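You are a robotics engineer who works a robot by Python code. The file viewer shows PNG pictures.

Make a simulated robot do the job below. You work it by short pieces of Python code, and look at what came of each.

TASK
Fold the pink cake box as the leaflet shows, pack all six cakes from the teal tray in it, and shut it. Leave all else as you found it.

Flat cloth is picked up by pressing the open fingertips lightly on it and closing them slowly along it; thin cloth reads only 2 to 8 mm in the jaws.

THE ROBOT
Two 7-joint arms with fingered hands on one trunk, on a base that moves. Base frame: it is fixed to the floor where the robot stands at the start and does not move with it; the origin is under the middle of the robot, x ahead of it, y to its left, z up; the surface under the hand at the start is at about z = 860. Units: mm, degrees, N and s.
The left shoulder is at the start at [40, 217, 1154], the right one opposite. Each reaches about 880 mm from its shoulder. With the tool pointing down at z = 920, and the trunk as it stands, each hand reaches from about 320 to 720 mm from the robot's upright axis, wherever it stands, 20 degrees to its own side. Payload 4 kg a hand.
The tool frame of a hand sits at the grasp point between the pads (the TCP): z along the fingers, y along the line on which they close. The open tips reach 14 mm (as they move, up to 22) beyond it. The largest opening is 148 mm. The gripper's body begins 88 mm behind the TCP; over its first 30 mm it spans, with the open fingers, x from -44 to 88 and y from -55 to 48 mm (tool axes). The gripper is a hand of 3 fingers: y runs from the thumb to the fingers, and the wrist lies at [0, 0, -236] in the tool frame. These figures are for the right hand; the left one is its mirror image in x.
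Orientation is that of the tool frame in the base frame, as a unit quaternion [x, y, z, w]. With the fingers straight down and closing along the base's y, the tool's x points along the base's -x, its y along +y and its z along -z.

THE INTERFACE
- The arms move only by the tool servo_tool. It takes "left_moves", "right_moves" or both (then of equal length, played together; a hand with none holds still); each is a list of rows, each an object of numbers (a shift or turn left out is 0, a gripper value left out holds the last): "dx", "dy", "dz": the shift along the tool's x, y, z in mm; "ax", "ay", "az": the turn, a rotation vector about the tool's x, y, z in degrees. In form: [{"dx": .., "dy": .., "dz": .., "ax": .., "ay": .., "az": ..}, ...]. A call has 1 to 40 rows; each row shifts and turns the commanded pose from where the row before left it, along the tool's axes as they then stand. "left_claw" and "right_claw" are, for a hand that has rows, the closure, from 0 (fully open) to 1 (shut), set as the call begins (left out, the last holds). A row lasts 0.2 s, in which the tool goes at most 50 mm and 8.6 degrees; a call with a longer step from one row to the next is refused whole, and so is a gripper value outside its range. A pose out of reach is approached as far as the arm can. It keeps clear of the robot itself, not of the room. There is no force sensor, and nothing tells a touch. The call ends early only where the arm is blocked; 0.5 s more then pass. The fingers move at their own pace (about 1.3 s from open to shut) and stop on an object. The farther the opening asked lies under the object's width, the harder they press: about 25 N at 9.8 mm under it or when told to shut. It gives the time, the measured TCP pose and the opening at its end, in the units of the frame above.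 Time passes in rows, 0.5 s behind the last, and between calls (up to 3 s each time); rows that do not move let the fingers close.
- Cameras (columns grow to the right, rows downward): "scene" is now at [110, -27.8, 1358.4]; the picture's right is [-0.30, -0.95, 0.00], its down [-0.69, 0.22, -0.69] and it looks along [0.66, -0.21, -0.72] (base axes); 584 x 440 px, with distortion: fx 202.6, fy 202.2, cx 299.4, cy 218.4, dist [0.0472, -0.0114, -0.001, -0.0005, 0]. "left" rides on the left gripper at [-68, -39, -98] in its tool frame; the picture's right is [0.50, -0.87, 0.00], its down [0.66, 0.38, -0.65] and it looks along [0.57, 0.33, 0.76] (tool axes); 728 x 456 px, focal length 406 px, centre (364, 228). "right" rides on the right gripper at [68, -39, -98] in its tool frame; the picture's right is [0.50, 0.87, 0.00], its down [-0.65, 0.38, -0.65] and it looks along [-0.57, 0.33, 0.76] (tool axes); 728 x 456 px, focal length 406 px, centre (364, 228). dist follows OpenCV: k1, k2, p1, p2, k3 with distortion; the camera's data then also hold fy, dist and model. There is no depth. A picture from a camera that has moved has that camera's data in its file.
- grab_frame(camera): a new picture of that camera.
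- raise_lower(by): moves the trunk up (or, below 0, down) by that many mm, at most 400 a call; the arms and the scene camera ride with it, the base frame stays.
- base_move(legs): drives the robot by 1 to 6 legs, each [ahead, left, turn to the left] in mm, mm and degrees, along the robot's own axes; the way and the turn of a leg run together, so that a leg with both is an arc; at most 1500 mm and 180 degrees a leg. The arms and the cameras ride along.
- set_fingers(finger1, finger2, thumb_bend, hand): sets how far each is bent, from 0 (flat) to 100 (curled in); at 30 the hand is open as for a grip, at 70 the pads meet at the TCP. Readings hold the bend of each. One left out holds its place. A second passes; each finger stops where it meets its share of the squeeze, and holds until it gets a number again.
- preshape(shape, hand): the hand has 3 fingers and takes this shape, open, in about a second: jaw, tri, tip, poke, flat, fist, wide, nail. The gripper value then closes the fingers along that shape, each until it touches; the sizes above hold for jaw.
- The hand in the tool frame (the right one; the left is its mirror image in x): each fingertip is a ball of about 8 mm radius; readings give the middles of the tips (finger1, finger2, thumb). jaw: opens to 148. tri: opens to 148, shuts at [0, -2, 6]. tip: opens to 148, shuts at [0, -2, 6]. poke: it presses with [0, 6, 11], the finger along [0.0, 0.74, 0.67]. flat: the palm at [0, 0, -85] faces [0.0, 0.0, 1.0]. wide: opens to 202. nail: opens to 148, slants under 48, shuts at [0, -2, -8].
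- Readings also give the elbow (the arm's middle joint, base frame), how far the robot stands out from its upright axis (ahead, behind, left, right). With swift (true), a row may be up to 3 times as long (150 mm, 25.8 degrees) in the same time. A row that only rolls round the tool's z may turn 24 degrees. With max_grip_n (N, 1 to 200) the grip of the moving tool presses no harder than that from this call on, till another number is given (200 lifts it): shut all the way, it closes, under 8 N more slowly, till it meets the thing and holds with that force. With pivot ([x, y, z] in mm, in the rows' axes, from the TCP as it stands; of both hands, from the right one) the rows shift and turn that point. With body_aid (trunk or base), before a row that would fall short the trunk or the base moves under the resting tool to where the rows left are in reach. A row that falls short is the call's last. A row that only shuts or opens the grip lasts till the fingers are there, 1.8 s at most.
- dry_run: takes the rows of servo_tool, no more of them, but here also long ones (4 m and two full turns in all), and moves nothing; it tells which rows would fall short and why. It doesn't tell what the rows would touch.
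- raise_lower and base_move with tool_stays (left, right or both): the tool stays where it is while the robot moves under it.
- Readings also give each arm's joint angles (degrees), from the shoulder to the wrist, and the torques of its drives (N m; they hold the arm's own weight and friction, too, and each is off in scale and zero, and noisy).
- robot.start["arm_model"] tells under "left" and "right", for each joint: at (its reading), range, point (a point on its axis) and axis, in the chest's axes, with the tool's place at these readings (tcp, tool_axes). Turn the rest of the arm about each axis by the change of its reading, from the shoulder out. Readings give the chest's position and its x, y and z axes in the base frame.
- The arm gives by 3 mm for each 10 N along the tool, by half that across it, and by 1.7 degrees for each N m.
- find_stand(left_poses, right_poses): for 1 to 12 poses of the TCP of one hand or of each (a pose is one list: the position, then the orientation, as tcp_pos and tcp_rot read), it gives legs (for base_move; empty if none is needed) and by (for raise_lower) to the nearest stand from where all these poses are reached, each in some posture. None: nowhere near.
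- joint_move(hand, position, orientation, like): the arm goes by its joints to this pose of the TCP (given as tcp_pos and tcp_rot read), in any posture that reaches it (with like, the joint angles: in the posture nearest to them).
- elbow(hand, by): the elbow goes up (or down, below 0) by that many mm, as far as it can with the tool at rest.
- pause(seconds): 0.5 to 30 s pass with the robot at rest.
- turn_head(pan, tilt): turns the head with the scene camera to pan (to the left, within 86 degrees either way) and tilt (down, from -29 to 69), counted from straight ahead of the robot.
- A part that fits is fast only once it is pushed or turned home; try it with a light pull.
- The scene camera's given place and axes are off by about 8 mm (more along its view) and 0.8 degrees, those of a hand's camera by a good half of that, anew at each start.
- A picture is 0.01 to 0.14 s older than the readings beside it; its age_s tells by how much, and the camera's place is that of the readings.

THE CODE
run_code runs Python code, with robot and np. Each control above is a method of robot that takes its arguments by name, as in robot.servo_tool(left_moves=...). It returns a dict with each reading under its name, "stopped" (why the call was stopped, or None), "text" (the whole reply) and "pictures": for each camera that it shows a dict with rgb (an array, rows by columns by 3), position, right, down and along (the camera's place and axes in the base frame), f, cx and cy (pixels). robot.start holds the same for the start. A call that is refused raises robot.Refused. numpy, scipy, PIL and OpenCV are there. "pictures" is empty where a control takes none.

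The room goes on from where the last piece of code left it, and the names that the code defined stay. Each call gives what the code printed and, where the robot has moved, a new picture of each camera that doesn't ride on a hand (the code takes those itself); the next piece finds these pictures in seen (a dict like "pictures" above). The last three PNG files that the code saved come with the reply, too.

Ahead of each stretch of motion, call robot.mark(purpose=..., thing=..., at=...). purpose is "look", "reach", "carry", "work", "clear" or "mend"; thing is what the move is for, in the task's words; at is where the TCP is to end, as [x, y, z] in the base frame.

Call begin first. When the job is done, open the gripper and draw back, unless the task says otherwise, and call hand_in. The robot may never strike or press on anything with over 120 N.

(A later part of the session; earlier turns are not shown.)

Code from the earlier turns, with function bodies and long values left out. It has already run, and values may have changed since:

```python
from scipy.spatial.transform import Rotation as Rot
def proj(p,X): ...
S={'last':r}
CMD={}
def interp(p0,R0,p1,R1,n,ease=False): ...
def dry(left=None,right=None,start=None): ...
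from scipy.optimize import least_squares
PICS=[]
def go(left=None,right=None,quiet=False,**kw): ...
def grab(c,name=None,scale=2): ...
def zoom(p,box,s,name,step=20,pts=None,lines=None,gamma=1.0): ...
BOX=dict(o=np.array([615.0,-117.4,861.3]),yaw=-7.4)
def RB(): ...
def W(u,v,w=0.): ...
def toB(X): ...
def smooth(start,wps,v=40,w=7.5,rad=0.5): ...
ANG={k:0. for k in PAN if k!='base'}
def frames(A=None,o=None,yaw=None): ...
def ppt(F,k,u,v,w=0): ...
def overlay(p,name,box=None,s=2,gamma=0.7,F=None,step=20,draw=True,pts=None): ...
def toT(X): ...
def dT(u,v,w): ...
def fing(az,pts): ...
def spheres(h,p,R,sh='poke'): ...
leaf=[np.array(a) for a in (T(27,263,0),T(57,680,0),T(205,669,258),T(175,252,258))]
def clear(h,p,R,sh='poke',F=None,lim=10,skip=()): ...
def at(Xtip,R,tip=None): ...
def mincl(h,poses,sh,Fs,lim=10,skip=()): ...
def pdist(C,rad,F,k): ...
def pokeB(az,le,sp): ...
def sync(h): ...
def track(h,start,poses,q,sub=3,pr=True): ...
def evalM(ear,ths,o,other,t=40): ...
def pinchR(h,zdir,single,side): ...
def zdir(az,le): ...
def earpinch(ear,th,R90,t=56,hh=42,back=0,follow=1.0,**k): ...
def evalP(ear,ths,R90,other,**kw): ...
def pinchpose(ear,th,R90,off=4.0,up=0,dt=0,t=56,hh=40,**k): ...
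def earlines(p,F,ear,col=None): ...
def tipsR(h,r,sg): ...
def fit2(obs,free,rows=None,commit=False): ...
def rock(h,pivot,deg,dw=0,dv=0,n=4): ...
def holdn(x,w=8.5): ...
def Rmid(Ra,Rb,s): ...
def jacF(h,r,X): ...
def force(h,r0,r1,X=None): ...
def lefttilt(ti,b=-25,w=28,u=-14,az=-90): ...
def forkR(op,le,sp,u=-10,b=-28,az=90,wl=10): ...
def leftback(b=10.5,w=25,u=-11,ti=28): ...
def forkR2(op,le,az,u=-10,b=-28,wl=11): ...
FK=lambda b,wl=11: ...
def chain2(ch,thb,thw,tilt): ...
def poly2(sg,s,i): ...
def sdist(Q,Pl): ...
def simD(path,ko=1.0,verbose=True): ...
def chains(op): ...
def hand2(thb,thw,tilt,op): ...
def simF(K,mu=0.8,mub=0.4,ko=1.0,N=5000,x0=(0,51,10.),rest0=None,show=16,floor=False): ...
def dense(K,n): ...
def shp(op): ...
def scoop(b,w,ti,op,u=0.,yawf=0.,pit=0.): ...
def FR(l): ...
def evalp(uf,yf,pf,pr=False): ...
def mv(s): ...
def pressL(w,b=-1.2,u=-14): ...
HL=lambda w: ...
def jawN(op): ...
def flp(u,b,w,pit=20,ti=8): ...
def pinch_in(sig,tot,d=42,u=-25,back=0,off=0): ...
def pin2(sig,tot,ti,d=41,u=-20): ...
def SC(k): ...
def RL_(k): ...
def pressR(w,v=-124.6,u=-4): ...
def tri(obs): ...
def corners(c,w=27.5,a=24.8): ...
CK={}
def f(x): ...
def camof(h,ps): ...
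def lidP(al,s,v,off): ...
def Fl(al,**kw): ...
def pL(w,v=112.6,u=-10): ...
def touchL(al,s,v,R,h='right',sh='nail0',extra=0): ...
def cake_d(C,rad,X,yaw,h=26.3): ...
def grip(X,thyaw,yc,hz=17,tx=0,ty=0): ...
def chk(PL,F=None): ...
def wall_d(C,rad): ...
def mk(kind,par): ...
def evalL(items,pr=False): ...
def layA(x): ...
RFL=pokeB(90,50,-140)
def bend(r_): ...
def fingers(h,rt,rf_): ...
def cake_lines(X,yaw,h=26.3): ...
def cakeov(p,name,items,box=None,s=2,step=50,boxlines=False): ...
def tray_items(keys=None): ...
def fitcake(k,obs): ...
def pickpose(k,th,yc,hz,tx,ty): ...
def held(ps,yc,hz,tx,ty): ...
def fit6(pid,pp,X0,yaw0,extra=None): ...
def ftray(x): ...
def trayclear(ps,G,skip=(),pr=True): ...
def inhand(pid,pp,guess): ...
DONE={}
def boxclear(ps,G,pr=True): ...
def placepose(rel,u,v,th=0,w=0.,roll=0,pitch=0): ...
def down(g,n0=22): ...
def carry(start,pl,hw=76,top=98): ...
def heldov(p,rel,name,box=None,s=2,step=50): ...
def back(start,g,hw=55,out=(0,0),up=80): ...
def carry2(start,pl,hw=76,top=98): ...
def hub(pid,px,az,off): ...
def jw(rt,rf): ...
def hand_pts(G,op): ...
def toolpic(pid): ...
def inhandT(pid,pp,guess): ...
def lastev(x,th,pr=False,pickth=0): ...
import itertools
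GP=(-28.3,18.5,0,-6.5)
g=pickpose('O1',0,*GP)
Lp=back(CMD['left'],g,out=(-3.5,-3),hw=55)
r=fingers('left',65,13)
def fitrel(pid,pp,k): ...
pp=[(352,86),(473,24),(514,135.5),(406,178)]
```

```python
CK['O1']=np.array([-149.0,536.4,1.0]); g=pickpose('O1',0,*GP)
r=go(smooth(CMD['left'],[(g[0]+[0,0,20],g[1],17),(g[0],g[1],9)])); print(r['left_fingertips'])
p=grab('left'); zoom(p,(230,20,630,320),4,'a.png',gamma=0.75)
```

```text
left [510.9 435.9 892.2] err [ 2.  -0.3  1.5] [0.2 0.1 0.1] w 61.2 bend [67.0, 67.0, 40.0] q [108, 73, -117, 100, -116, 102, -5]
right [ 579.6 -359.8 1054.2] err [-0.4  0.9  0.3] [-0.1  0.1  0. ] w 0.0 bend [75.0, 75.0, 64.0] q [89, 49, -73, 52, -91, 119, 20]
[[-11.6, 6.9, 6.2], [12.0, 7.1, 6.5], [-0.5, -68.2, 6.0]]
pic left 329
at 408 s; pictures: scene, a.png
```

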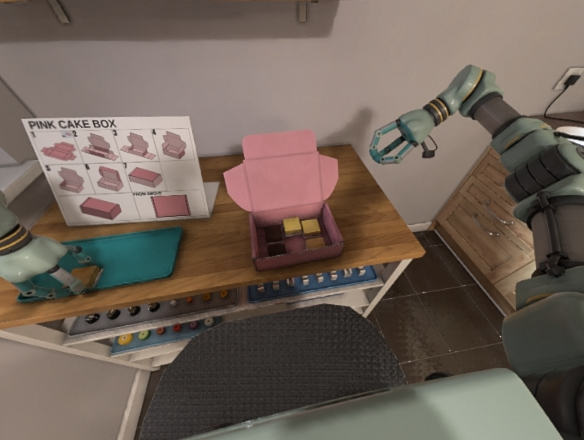

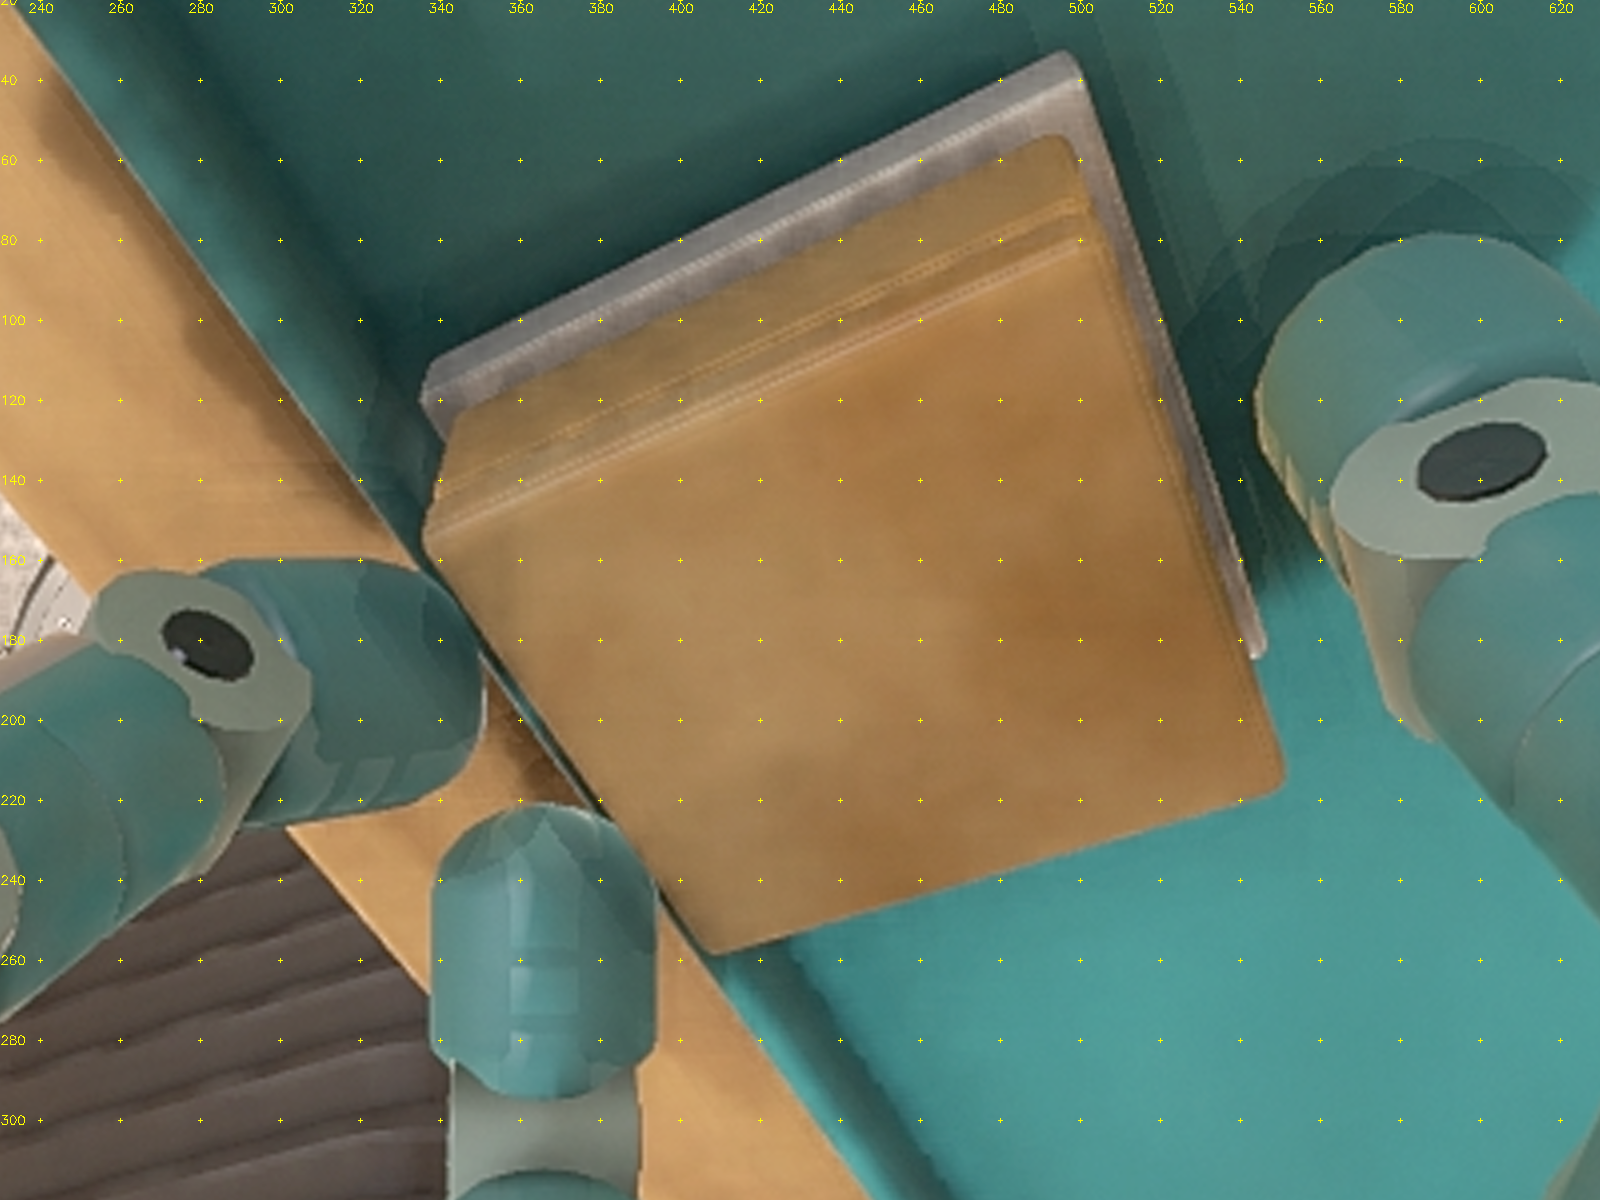

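```python
rel=inhandT(329,[(335,155),(505,80),(553,216),(408,260),(334.5,120),(500,40),(548,184)],GP)
```

```text
[-0.6 -0.3  0.5 -0.2  0.5  0. ] tips [[-35.6, 11.3, 22.9], [-35.8, -12.3, 22.7], [38.9, 0.2, 13.9]]
at 408 s; pictures: none, as the robot has not moved
```

```python
g=(g[0]+dT(3,0,0)+[0,0,-0.6],g[1])
r=go(interp(*CMD['left'],*g,1))
r=fingers('left',53,10); print(r['left_fingertips'])
p=grab('left'); zoom(p,(230,20,630,320),4,'a.png',gamma=0.75)
```

```text
left [513.9 435.5 891. ] err [ 2.  -0.3  0.9] [0.2 0.1 0.1] w 61.2 bend [67.0, 67.0, 40.0] q [107, 72, -117, 100, -116, 102, -5]
right [ 579.4 -359.9 1054.2] err [-0.6  0.8  0.3] [-0.1  0.1  0. ] w 0.0 bend [75.0, 75.0, 64.0] q [89, 49, -73, 52, -91, 119, 20]
bend [67.0, 68.0, 45.0] r [11.4 11.8 56. ] z [6.9 5.4 6.6] None
[[-9.5, 6.3, 6.9], [9.6, 6.8, 5.4], [0.2, -56.0, 6.6]]
pic left 330
at 410 s; pictures: scene, a.png
```

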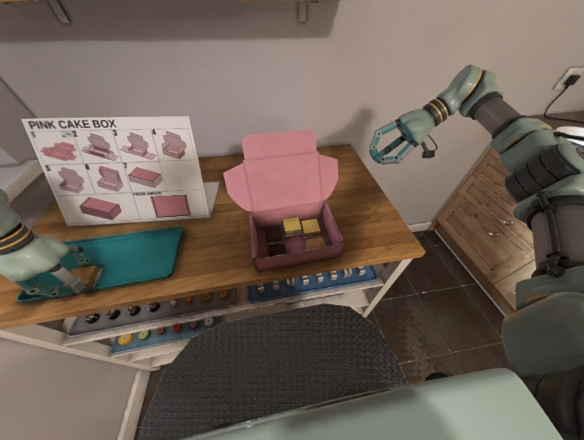

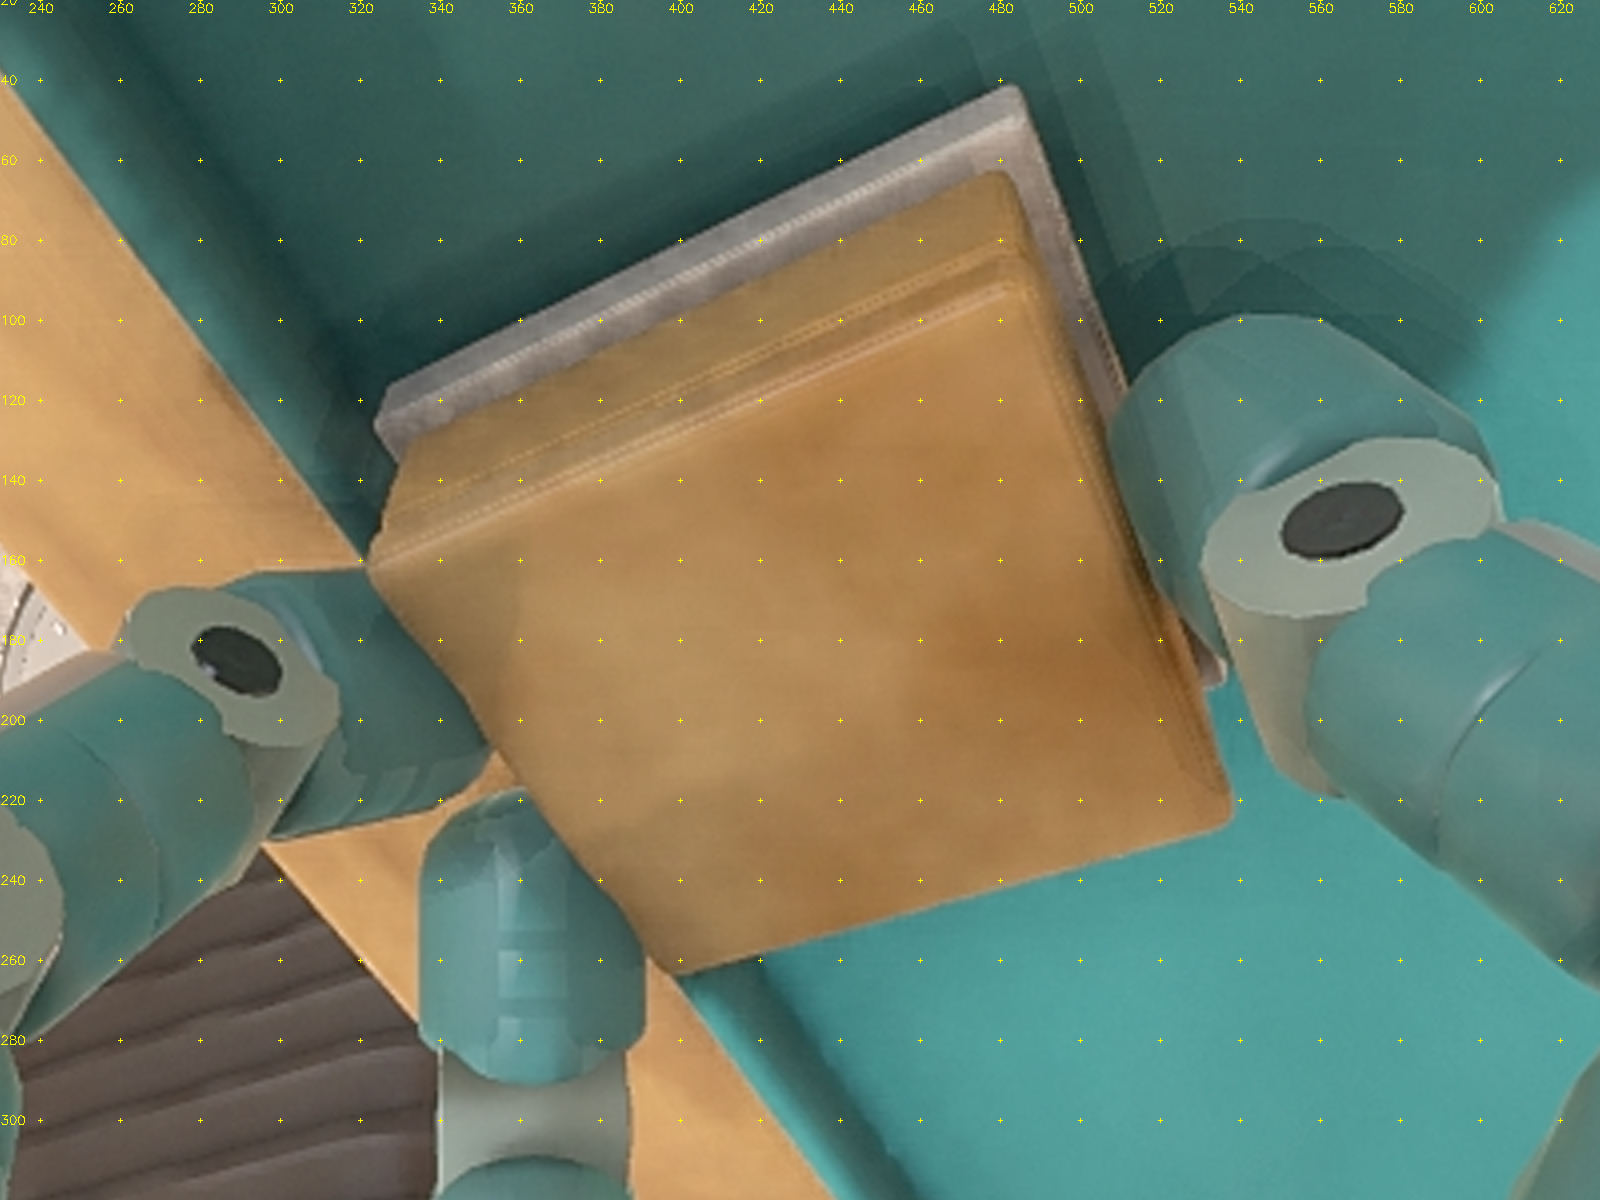

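```python
robot.mark(purpose='carry',thing='last orange cake into the pink box',at=[float(x) for x in W(-55,0,24)])
r=go(interp(*CMD['left'],g[0]+[0,0,34]+dT(4,-3,0),g[1],4,ease=True)); print(r['left_fingertips'])
p=grab('left'); zoom(p,(230,20,630,320),4,'a.png',gamma=0.75)
```

```text
left [515.3 432.7 925.2] err [-0.2  0.4  1.1] [0.2 0.1 0.1] w 48.5 bend [67.0, 67.0, 45.0] q [112, 72, -118, 100, -116, 107, -7]
right [ 579.5 -359.8 1054.2] err [-0.5  0.9  0.3] [-0.1  0.1  0. ] w 0.0 bend [75.0, 75.0, 64.0] q [88, 49, -73, 52, -91, 119, 20]
[[-10.7, 7.7, 6.9], [9.7, 7.3, 7.6], [0.2, -56.0, 6.6]]
pic left 331
at 412 s; pictures: scene, a.png
```

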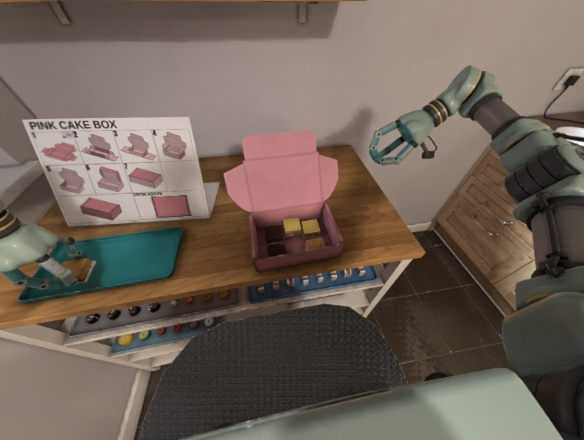

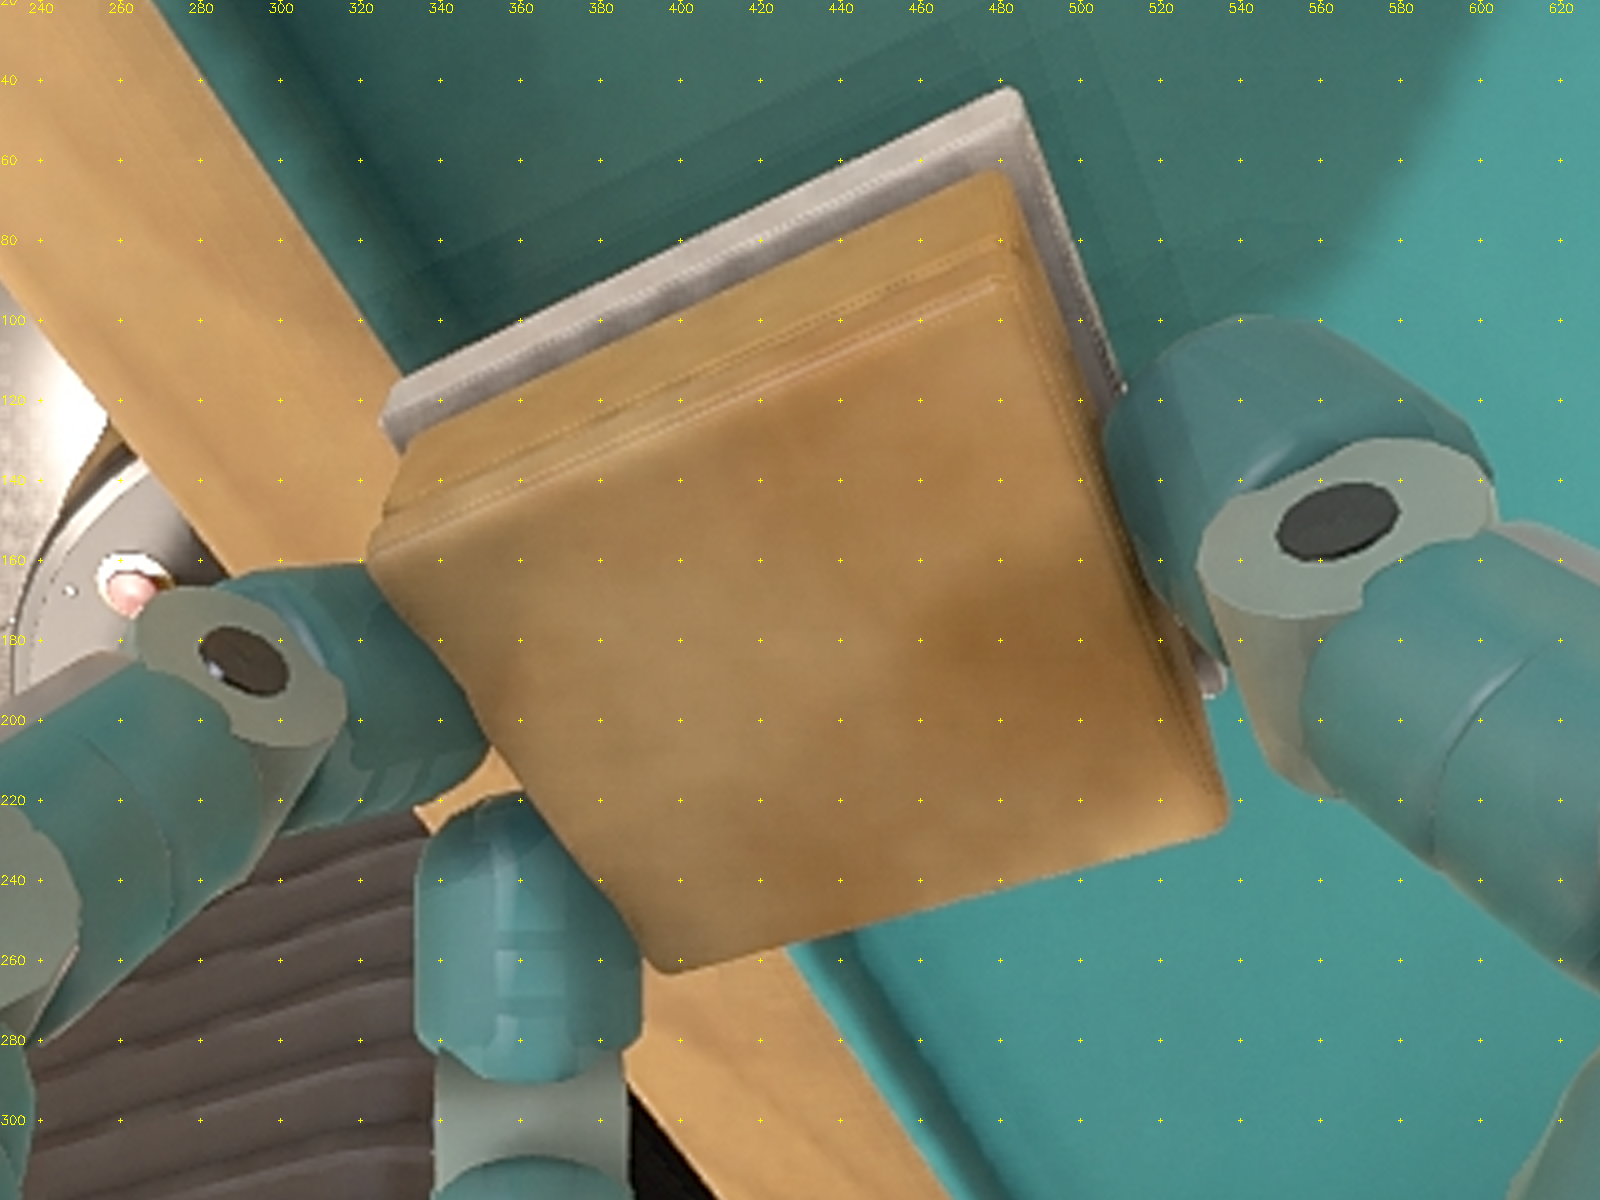

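```python
rel=inhandT(331,[(320.5,160),(485,89),(538,226),(395,265),(324,124),(484,49),(537,192)],(-25,18,0,-6.5))
for u,pi in [(-28,2.5),(-27.5,1),(-28.5,3.5)]: print(u,pi,boxclear(placepose(rel,u,-0.4,0,0.6,0,pi),(61,14)))
pl=placepose(rel,-28.3,-0.4,0,0.6,0,2.5)
def carry3(start,pl,hw=76,top=98):
    zt=pl[0][2]; hov=(pl[0]+[0,0,hw],pl[1]); d=hov[0]-start[0]; d[2]=0; L=np.linalg.norm(d); d/=L
    Rm=lambda s:start[1]*Rot.from_rotvec((start[1].inv()*pl[1]).as_rotvec()*s); xy=start[0]*[1,1,0]
    return smooth(start,[(xy+d*35+[0,0,zt+64],Rm(0.06),26),(xy+d*150+[0,0,zt+top-4],Rm(0.3),40),(hov[0]-d*70+[0,0,top-hw],Rm(0.9),42),hov+(28,)],w=8)
Lp=carry3(CMD['left'],pl,hw=60); print(len(Lp),mincl('left',Lp,jw(56,12),frames(),lim=15)); dry(Lp)
print([toB(ps[0]+ps[1].apply(rel[1].inv().apply(-rel[0]))).round().tolist() for ps in Lp[-7:]])
```

```text
[ 1.  -0.9  0.8  1.1  2.5 -0.1] tips [[-31.8, 9.9, 22.2], [-31.6, -10.5, 21.1], [31.1, -0.9, 12.4]]
-28 2.5 {'uw': (7.7, 'f21'), 'vw': (57.9, 'f21'), 'floor': 3.0, 'O2': (5.5, 'f20'), 'C2': (7.5, 'f10'), 'Y2': (2.1, 'th0')}
-27.5 1 {'uw': (6.2, 'f21'), 'vw': (57.9, 'f21'), 'floor': 3.9, 'O2': (5.0, 'f20'), 'C2': (7.0, 'f10'), 'Y2': (2.7, 'th0')}
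-28.5 3.5 {'uw': (8.5, 'f21'), 'vw': (58.0, 'f21'), 'floor': 2.4, 'O2': (5.8, 'f20'), 'C2': (7.9, 'f10'), 'Y2': (1.9, 'th0')}
17 {}
every row is in reach
left fingertips at the last pose, as now bent (base frame): [[443.0, -83.0, 945.0], [441.0, -104.0, 945.0], [504.0, -100.0, 933.0]]
[[-23.0, 167.0, 98.0], [-24.0, 127.0, 98.0], [-26.0, 88.0, 98.0], [-27.0, 57.0, 92.0], [-27.0, 34.0, 79.0], [-28.0, 11.0, 67.0], [-28.0, -0.0, 61.0]]
at 412 s; pictures: scene
```

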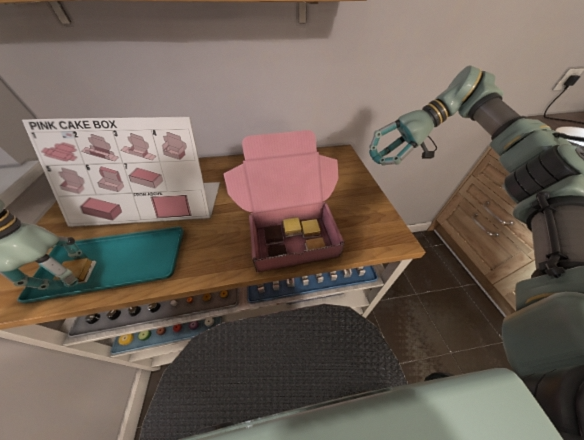

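```python
pl=placepose(rel,-29.3,-0.2,0,0.4,0,1); print(boxclear(pl,(61,14)))
Lp=carry3(CMD['left'],pl,hw=48)
print([toB(ps[0]+ps[1].apply(rel[1].inv().apply(-rel[0]))).round().tolist() for ps in Lp[-7:]],mincl('left',Lp,jw(56,12),frames(),lim=15))
r=go(Lp); print(r['left_fingertips'])
heldov(grab('left'),rel,'a.png')
```

```text
{'uw': (4.4, 'f21'), 'vw': (58.1, 'f21'), 'floor': 3.7, 'O2': (5.0, 'f20'), 'C2': (6.8, 'f10'), 'Y2': (4.3, 'th0')}
[[-24.0, 160.0, 98.0], [-25.0, 120.0, 98.0], [-27.0, 81.0, 98.0], [-28.0, 54.0, 87.0], [-28.0, 32.0, 71.0], [-29.0, 10.0, 56.0], [-29.0, -0.0, 48.0]] {'F:f10': 14.7, 'F:f20': 14.5}
left [449.2 -95.  937.9] err [ 0.9  0.8 -0.3] [ 0.5 -0.  -0.2] w 48.4 bend [67.0, 67.0, 45.0] q [99, 2, -98, 90, -103, 102, 55]
right [ 579.3 -362.1 1054.3] err [-0.7 -1.4  0.4] [0.  0.1 0. ] w 0.0 bend [75.0, 75.0, 64.0] q [89, 50, -73, 53, -91, 119, 20]
[[-10.7, 7.7, 6.9], [9.7, 7.3, 7.6], [0.2, -56.0, 6.6]]
pic left 332
at 416 s; pictures: scene, a.png
```

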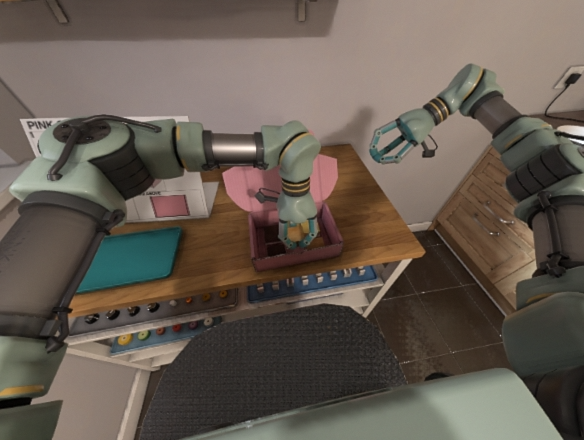

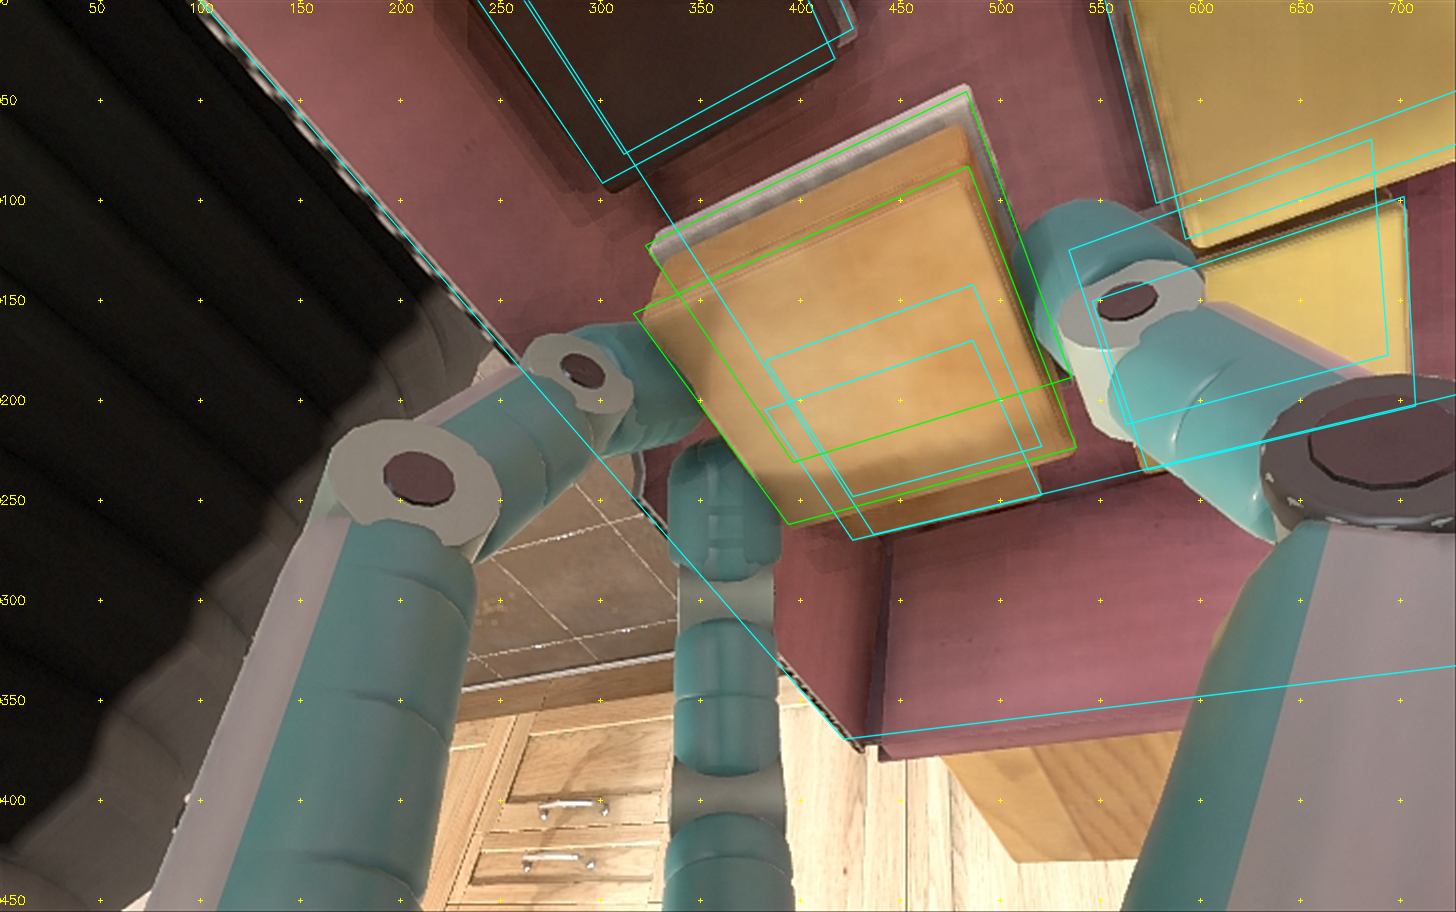

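```python
r=go(smooth(CMD['left'],[(pl[0]+[0,0,24],pl[1],14),(pl[0],pl[1],8)])); print(r['left_fingertips'])
heldov(grab('left'),rel,'a.png')
robot.mark(purpose='clear',thing='last orange cake: let go in the box',at=[float(x) for x in pl[0]+[0,0,80]])
r=fingers('left',60,14)
DONE['O1']=[-29.3,-0.2,0]; CK.pop('O1')
p=grab('left'); cakeov(p,'b.png',[(W(c[0],c[1],0),BOX['yaw']+c[2]) for c in DONE.values()],boxlines=True)
```

```text
left [449.9 -97.7 891.3] err [ 1.6 -1.9  1.1] [ 0.5 -0.2 -0.2] w 48.4 bend [67.0, 67.0, 45.0] q [94, 2, -100, 90, -106, 98, 57]
right [ 579.3 -362.3 1054.1] err [-0.7 -1.6  0.2] [0.  0.1 0. ] w 0.0 bend [75.0, 75.0, 64.0] q [89, 50, -73, 53, -91, 119, 20]
[[-10.7, 7.7, 6.9], [9.7, 7.3, 7.6], [0.2, -56.0, 6.6]]
pic left 333
bend [66.0, 66.0, 42.0] r [14.9 14.6 63.3] z [6.3 6.5 5.8] None
pic left 334
at 419 s; pictures: scene, a.png, b.png
```

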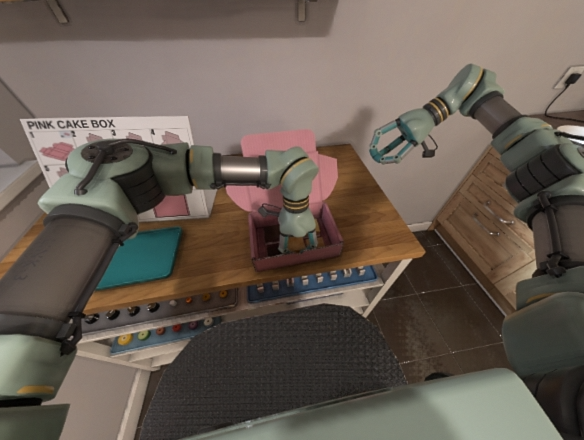

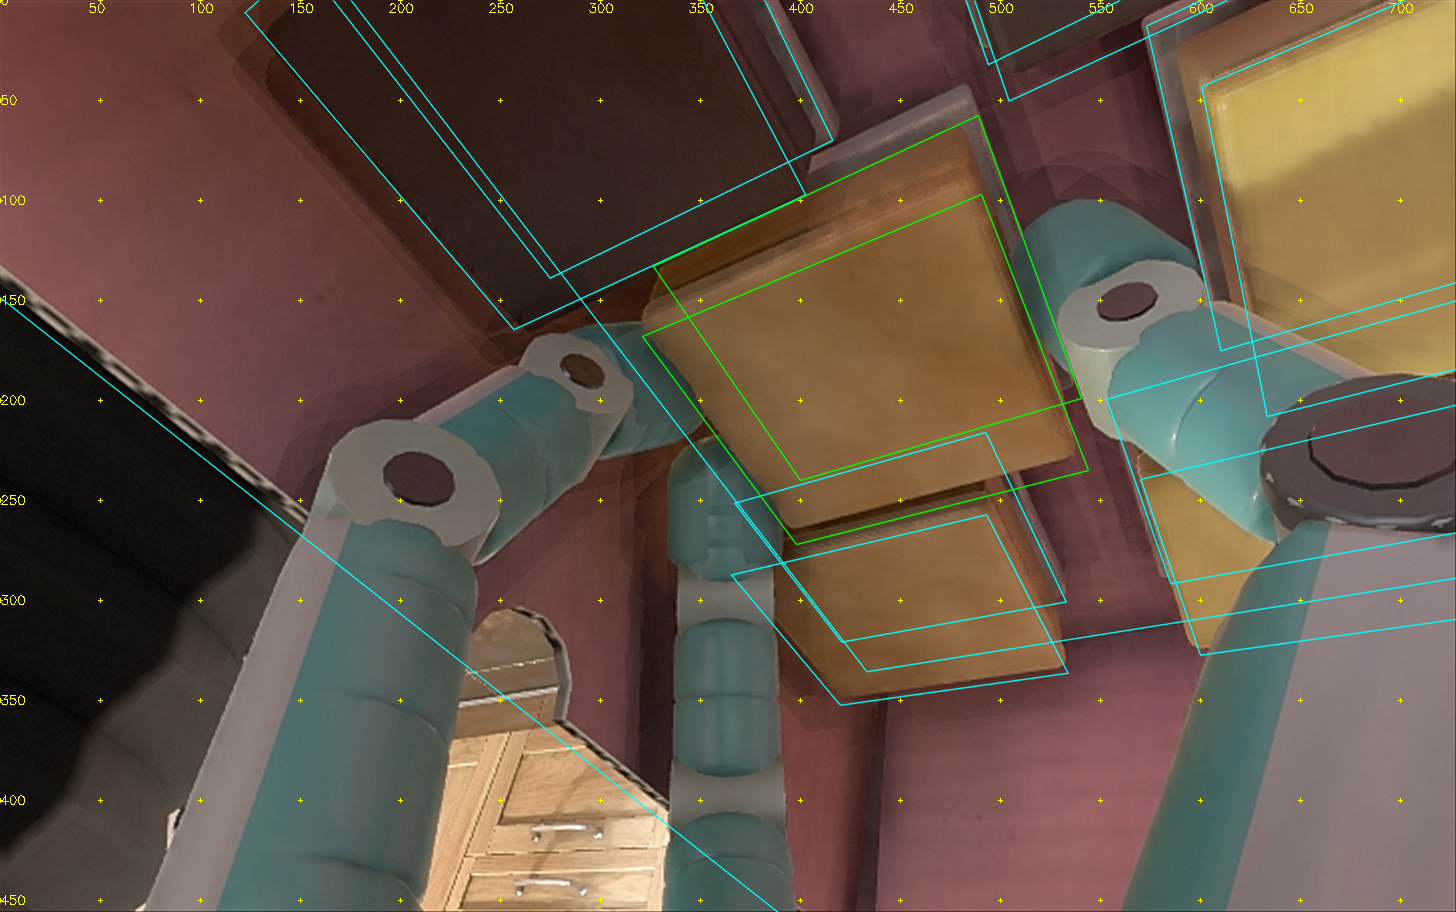

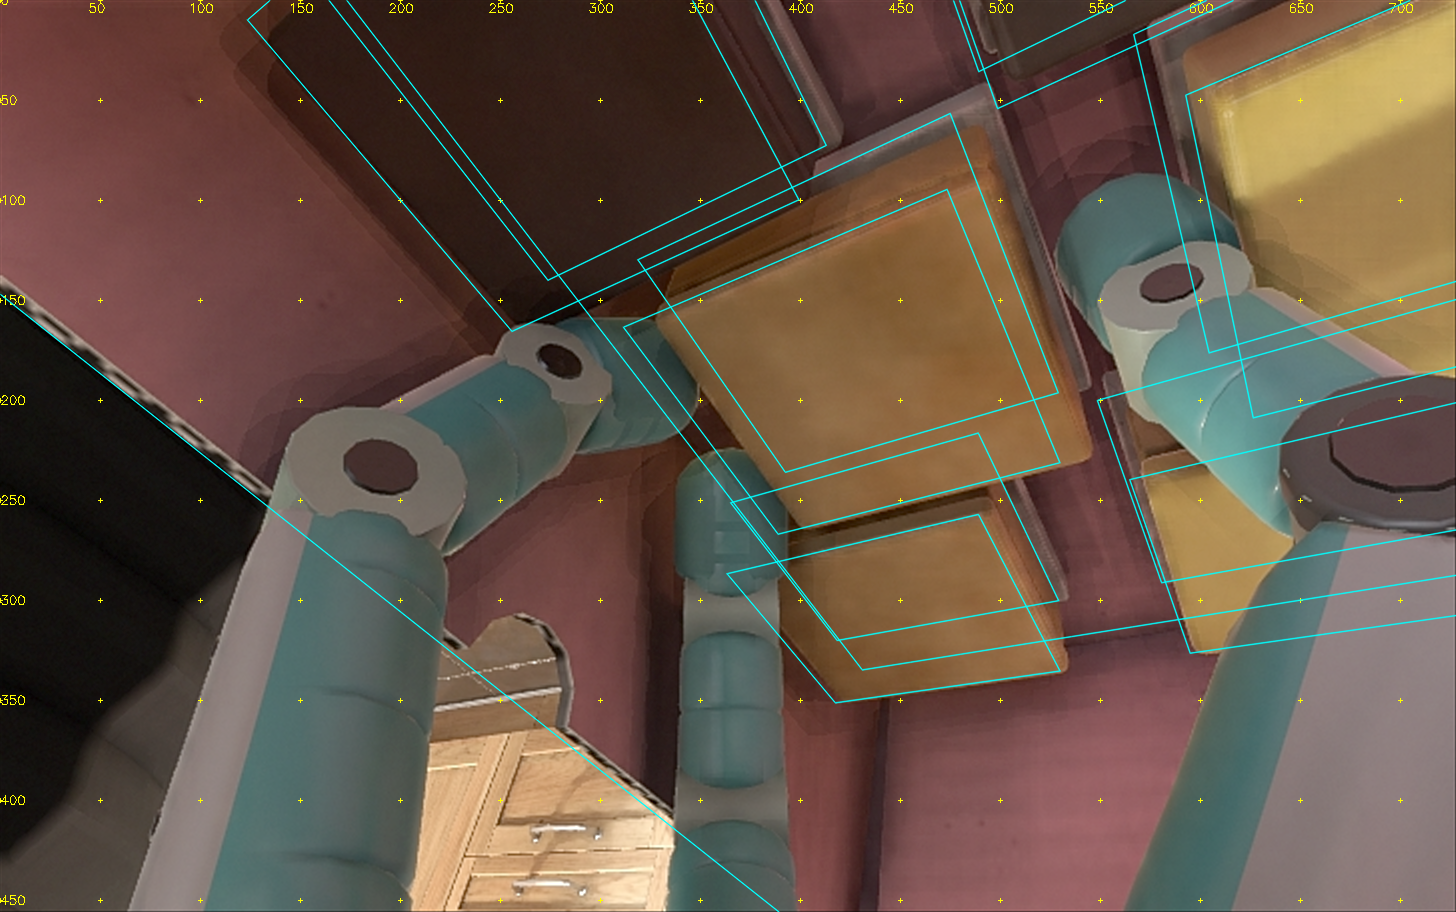

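```python
DONE['O1']=[-27,0,0]
def nsh(r_):
    z=np.interp(r_,[8,31,33,35.3,42,46.5,53],[-8.5,-8,-6.3,-3,3.3,5.2,6.3]); a=jw(r_,r_); d=6-z
    ch=[(r_,z),(a['f'][1][0]+0.45*d,a['f'][1][1]-0.28*d),(a['f'][2][0]+0.45*d,a['f'][2][1]),(42,-92)]
    return dict(th=ch,f=ch)
def lidF(al,B=None):
    H=toB(ppt(frames(dict(ANG,B=B or ANG['B'])),'B',144.5,0)); a=np.radians(al)
    return H,np.stack([[-np.sin(a),0,np.cos(a)],[0,1,0],[-np.cos(a),0,-np.sin(a)]],1)   # columns s, v, n
def FF(al,phi,tuck=0,B=None,phiL=None):
    A=dict(ANG); A['B']=B or A['B']; A['lid']=90+al-A['B']; A['fR']=phi; A['fL']=phi if phiL is None else phiL; A['tuck']=tuck; return frames(A)
def tipsOf(h,ps,r_):
    z=nsh(r_)['f'][0][1]; m=1 if h=='right' else -1
    return {k:ps[0]+ps[1].apply(fing(az,[(r_,z)])[0]*[m,1,1]) for k,az in (('th',-90),('f1',30),('f2',150))}
def inlid(X,al,B=None): H,E=lidF(al,B); return (toB(X)-H)@E
def mirror(ps):
    M=np.diag([1,-1,1.]); Rb=RB().as_matrix()
    return W(*(toB(ps[0])*[1,-1,1])),Rot.from_matrix(Rb@M@Rb.T@ps[1].as_matrix()@np.diag([-1,1,1.]))
print({k:inlid(v,-10).round() for k,v in tipsOf('right',(W(90,-110,180),RFL),40).items()})
AL0=-10
def design(r_,az,le,sp,sB=86,nB=42,vB=-110.3):
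    R=pokeB(az,le,sp); H,E=lidF(AL0); X=W(*(H+E@[sB,vB,nB])); ps=at(X,R,fing(30,[nsh(r_)['f'][0]])[0])
    return ps
for r_,az,le in [(38,90,50),(38,85,48),(42,90,52),(40,80,45),(36,85,45)]:
    f=lambda sp:inlid(tipsOf('right',design(r_,az,le,sp),r_)['f2'],AL0)[2]+9.9
    from scipy.optimize import brentq
    sp=brentq(f,-185,-115); ps=design(r_,az,le,sp)
    print(r_,az,le,round(sp),{k:inlid(v,AL0).round().tolist() for k,v in tipsOf('right',ps,r_).items()},clear('right',*ps,nsh(r_),F=FF(AL0,99),lim=9),toT(ps[0]+ps[1].apply([0,0,-236])).round())
```

```text
{'th': array([  92., -129.,  -18.]), 'f1': array([  99., -113.,   49.]), 'f2': array([142., -85.,   2.])}
38 90 50 -150 {'th': [71.0, -132.0, -18.0], 'f1': [86.0, -110.0, 42.0], 'f2': [121.0, -89.0, -10.0]} {'lid:f20': -0.3, 'lid:f21': 4.1, 'tuck:f20': 5.5, 'tuck:f21': 3.6, 'tuck:f22': 5.8, 'fR:f10': 0.1} [ -15. -285.  311.]
38 85 48 -147 {'th': [74.0, -136.0, -17.0], 'f1': [86.0, -110.0, 42.0], 'f2': [122.0, -92.0, -10.0]} {'lid:f20': -0.3, 'lid:f21': 2.9, 'tuck:f20': 4.2, 'tuck:f21': 1.7, 'tuck:f22': 4.3, 'fR:f10': 0.1} [ -30. -281.  319.]
42 90 52 -144 {'th': [75.0, -128.0, -28.0], 'f1': [86.0, -110.0, 42.0], 'f2': [130.0, -84.0, -10.0]} {'lid:f20': -0.3, 'lid:f21': 2.3, 'tuck:f20': 1.3, 'tuck:f21': 0.2, 'tuck:f22': 3.6, 'fR:f10': 0.1} [ -11. -290.  311.]
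40 80 45 -141 {'th': [80.0, -139.0, -21.0], 'f1': [86.0, -110.0, 42.0], 'f2': [127.0, -89.0, -10.0]} {'lid:f20': -0.3, 'lid:f21': 1.1, 'tuck:f20': 0.9, 'tuck:f21': -3.1, 'tuck:f22': -1.2, 'fR:f10': 0.1} [ -43. -273.  332.]
36 85 45 -151 {'th': [72.0, -138.0, -12.0], 'f1': [86.0, -110.0, 42.0], 'f2': [117.0, -94.0, -10.0]} {'lid:f20': -0.3, 'lid:f21': 4.6, 'tuck:f20': 8.5, 'tuck:f21': 4.1, 'tuck:f22': 5.3, 'fR:f10': 0.1, 'fR:f20': 7.1, 'fR:f21': 8.8} [ -32. -273.  324.]
at 419 s; pictures: none, as the robot has not moved
```

```python
RO=38; SHN=nsh(RO); TB=fing(30,[SHN['f'][0]])[0]
f=lambda sp:inlid(tipsOf('right',design(RO,90,54,sp),RO)['f2'],AL0)[2]+9.9
SP0=brentq(f,-185,-115); RD=pokeB(90,54,SP0); print(SP0)
def flapR(al,s,v,n,B=None,k=None):
    H,E=lidF(al,B); d=(al-AL0)*((0.5 if al<AL0 else 1) if k is None else k)
    R=Rot.from_rotvec(RB().apply([0,-1,0])*np.radians(d))*RD
    return at(W(*(H+E@[s,v,n])),R,TB)
def minphi(h,ps,al,B=None):
    nm,C,rad=spheres(h,*ps,SHN); k='fR' if h=='right' else 'fL'
    for phi in np.arange(130,-20,-1.):
        d=pdist(C,rad,FF(al,phi,B=B),k)
        if d.min()<0: return phi+1,nm[d.argmin()]
    return None
KEY=[(-31,98,-152,-30),(-28,97,-153,-8),(-22,95,-152,6),(-16,92,-147,21),(-13,89,-134,35),(-11,87,-121,41),(-10,86,-110.3,42),(5,83,-110.3,42),(25,79,-110.3,42),(45,75,-110.3,42)]
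for k in KEY:
    ps=flapR(*k); ph=minphi('right',ps,k[0]); ph2=[minphi('right',ps,k[0]+d) for d in (-10,10)]
    F=FF(k[0],(ph[0] if ph else 0)); c=clear('right',*ps,SHN,F=F,lim=7,skip=('fR','eFR','eBR','oR','iR')); cl=clear('left',*mirror(ps),SHN,F=F,lim=40)
    print(k,ph,ph2,c,{a:b for a,b in cl.items() if a.startswith('leaf')})
qR=track('right',CMD['right'],[flapR(*k) for k in KEY],S['last']['right_joint angles'])
qL=track('left',CMD['left'],[(CMD['left'][0]+[0,0,90],CMD['left'][1])]+[mirror(flapR(*k)) for k in KEY],S['last']['left_joint angles'],sub=8)
```

```text
-150.5551091229423
(-31, 98, -152, -30) (np.float64(2.0), 'f11') [(np.float64(18.0), 'f11'), (np.float64(-17.0), 'f10')] {} {'leaflet:th2': 0.6}
(-28, 97, -153, -8) (np.float64(21.0), 'f10') [(np.float64(34.0), 'f10'), (np.float64(5.0), 'f11')] {} {'leaflet:th2': 21.7}
(-22, 95, -152, 6) (np.float64(33.0), 'f10') [(np.float64(42.0), 'f10'), (np.float64(18.0), 'f10')] {} {}
(-16, 92, -147, 21) (np.float64(46.0), 'f10') [(np.float64(54.0), 'f10'), (np.float64(34.0), 'f10')] {} {}
(-13, 89, -134, 35) (np.float64(66.0), 'f10') [(np.float64(111.0), 'f20'), (np.float64(54.0), 'f10')] {} {}
(-11, 87, -121, 41) (np.float64(85.0), 'f10') [(np.float64(131.0), 'f20'), (np.float64(81.0), 'f10')] {'lid:f20': 0.4, 'lid:f21': 5.1, 'tuck:f20': 5.8, 'tuck:f21': 5.8} {}
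(-10, 86, -110.3, 42) (np.float64(99.0), 'f10') [(np.float64(131.0), 'f20'), (np.float64(105.0), 'f10')] {'lid:f20': -0.3, 'lid:f21': 4.4, 'tuck:f20': 5.3, 'tuck:f21': 4.3} {}
(5, 83, -110.3, 42) (np.float64(99.0), 'f10') [(np.float64(131.0), 'f20'), (np.float64(104.0), 'f10')] {'lid:f20': -0.3, 'lid:f21': 4.3, 'tuck:f20': 6.4, 'tuck:f21': 4.3} {}
(25, 79, -110.3, 42) (np.float64(99.0), 'f10') [(np.float64(131.0), 'f20'), (np.float64(104.0), 'f10')] {'lid:f20': -0.2, 'lid:f21': 4.0, 'tuck:f21': 4.5} {}
(45, 75, -110.3, 42) (np.float64(99.0), 'f10') [(np.float64(131.0), 'f21'), (np.float64(104.0), 'f10')] {'lid:f20': -0.2, 'lid:f21': 4.1, 'tuck:f21': 4.9, 'sR:f10': 4.0, 'sR:f11': 4.0} {}
(98, 55, -163) [87, 21, -78, 11, -93, 126, 17] 25.7 [ 396. -341. 1141.]
(96, 55, -162) [88, 21, -80, 11, -95, 131, 13] 7.3 [ 394. -344. 1147.]
(94, 54, -158) [85, 33, -71, 38, -91, 118, 32] 0.1 [ 356. -410. 1131.]
(92, 54, -154) [80, 40, -65, 57, -88, 108, 44] 0.0 [ 323. -447. 1115.]
(91, 54, -152) [77, 44, -62, 67, -87, 103, 51] 0.0 [ 306. -462. 1104.]
(90, 54, -151) [76, 45, -61, 73, -87, 99, 56] 0.0 [ 299. -467. 1097.]
(90, 54, -151) [75, 45, -60, 76, -87, 97, 58] 0.0 [ 299. -467. 1093.]
(79, 55, -132) [67, 52, -53, 93, -87, 82, 61] 0.0 [ 254. -496. 1073.]
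(67, 61, -110) [54, 60, -46, 110, -88, 61, 58] 0.0 [ 194. -521. 1050.]
(59, 70, -90) [37, 65, -41, 119, -87, 39, 48] 0.0 [ 141. -531. 1029.]
(174, 10, -174) [103, 2, -96, 88, -100, 105, 52] 0.0 [ 467.  174. 1231.]
(-98, 55, 163) [85, 18, -79, 27, -79, 106, 42] 0.1 [ 478.  271. 1130.]
(-96, 55, 162) [84, 27, -76, 48, -78, 96, 56] 0.0 [ 467.  327. 1125.]
(-94, 54, 158) [83, 32, -74, 63, -78, 89, 64] 0.0 [ 456.  363. 1120.]
(-92, 54, 154) [81, 37, -72, 75, -79, 82, 72] 0.0 [ 444.  389. 1115.]
(-91, 54, 152) [80, 38, -71, 82, -80, 77, 78] 0.0 [ 438.  399. 1111.]
(-90, 54, 151) [80, 38, -71, 86, -81, 74, 82] 0.0 [ 438.  400. 1108.]
(-90, 54, 151) [79, 38, -71, 87, -82, 72, 84] 0.0 [ 440.  396. 1107.]
(-79, 55, 132) [76, 44, -70, 104, -91, 59, 90] 0.0 [ 419.  429. 1097.]
(-67, 61, 110) [70, 50, -70, 120, -113, 45, 101] 0.0 [ 391.  461. 1075.]
(-59, 70, 90) [57, 52, -67, 130, -144, 38, 108] 0.0 [ 360.  474. 1027.]
at 419 s; pictures: none, as the robot has not moved
```

```python
ps=grab('scene'); pl=grab('left'); pr=grab('right')
print(len(PICS))
zoom(ps,(0,0,584,440),3,'a.png')
overlay(ps,'b.png',(200,130,400,310),7)
overlay(pr,'c.png',None,2)
print(leaf.round(), toT(leaf).round(), toB(leaf).round())
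print(S['last']['text'])
```

```text
pic scene 335
pic left 336
pic right 337
338
Traceback (most recent call last):
  File "code333", line 6, in <module>
    print(leaf.round(), toT(leaf).round(), toB(leaf).round())
          ^^^^^^^^^^
AttributeError: 'list' object has no attribute 'round'. Did you mean: 'count'?
at 419 s; pictures: a.png, b.png, c.png
```

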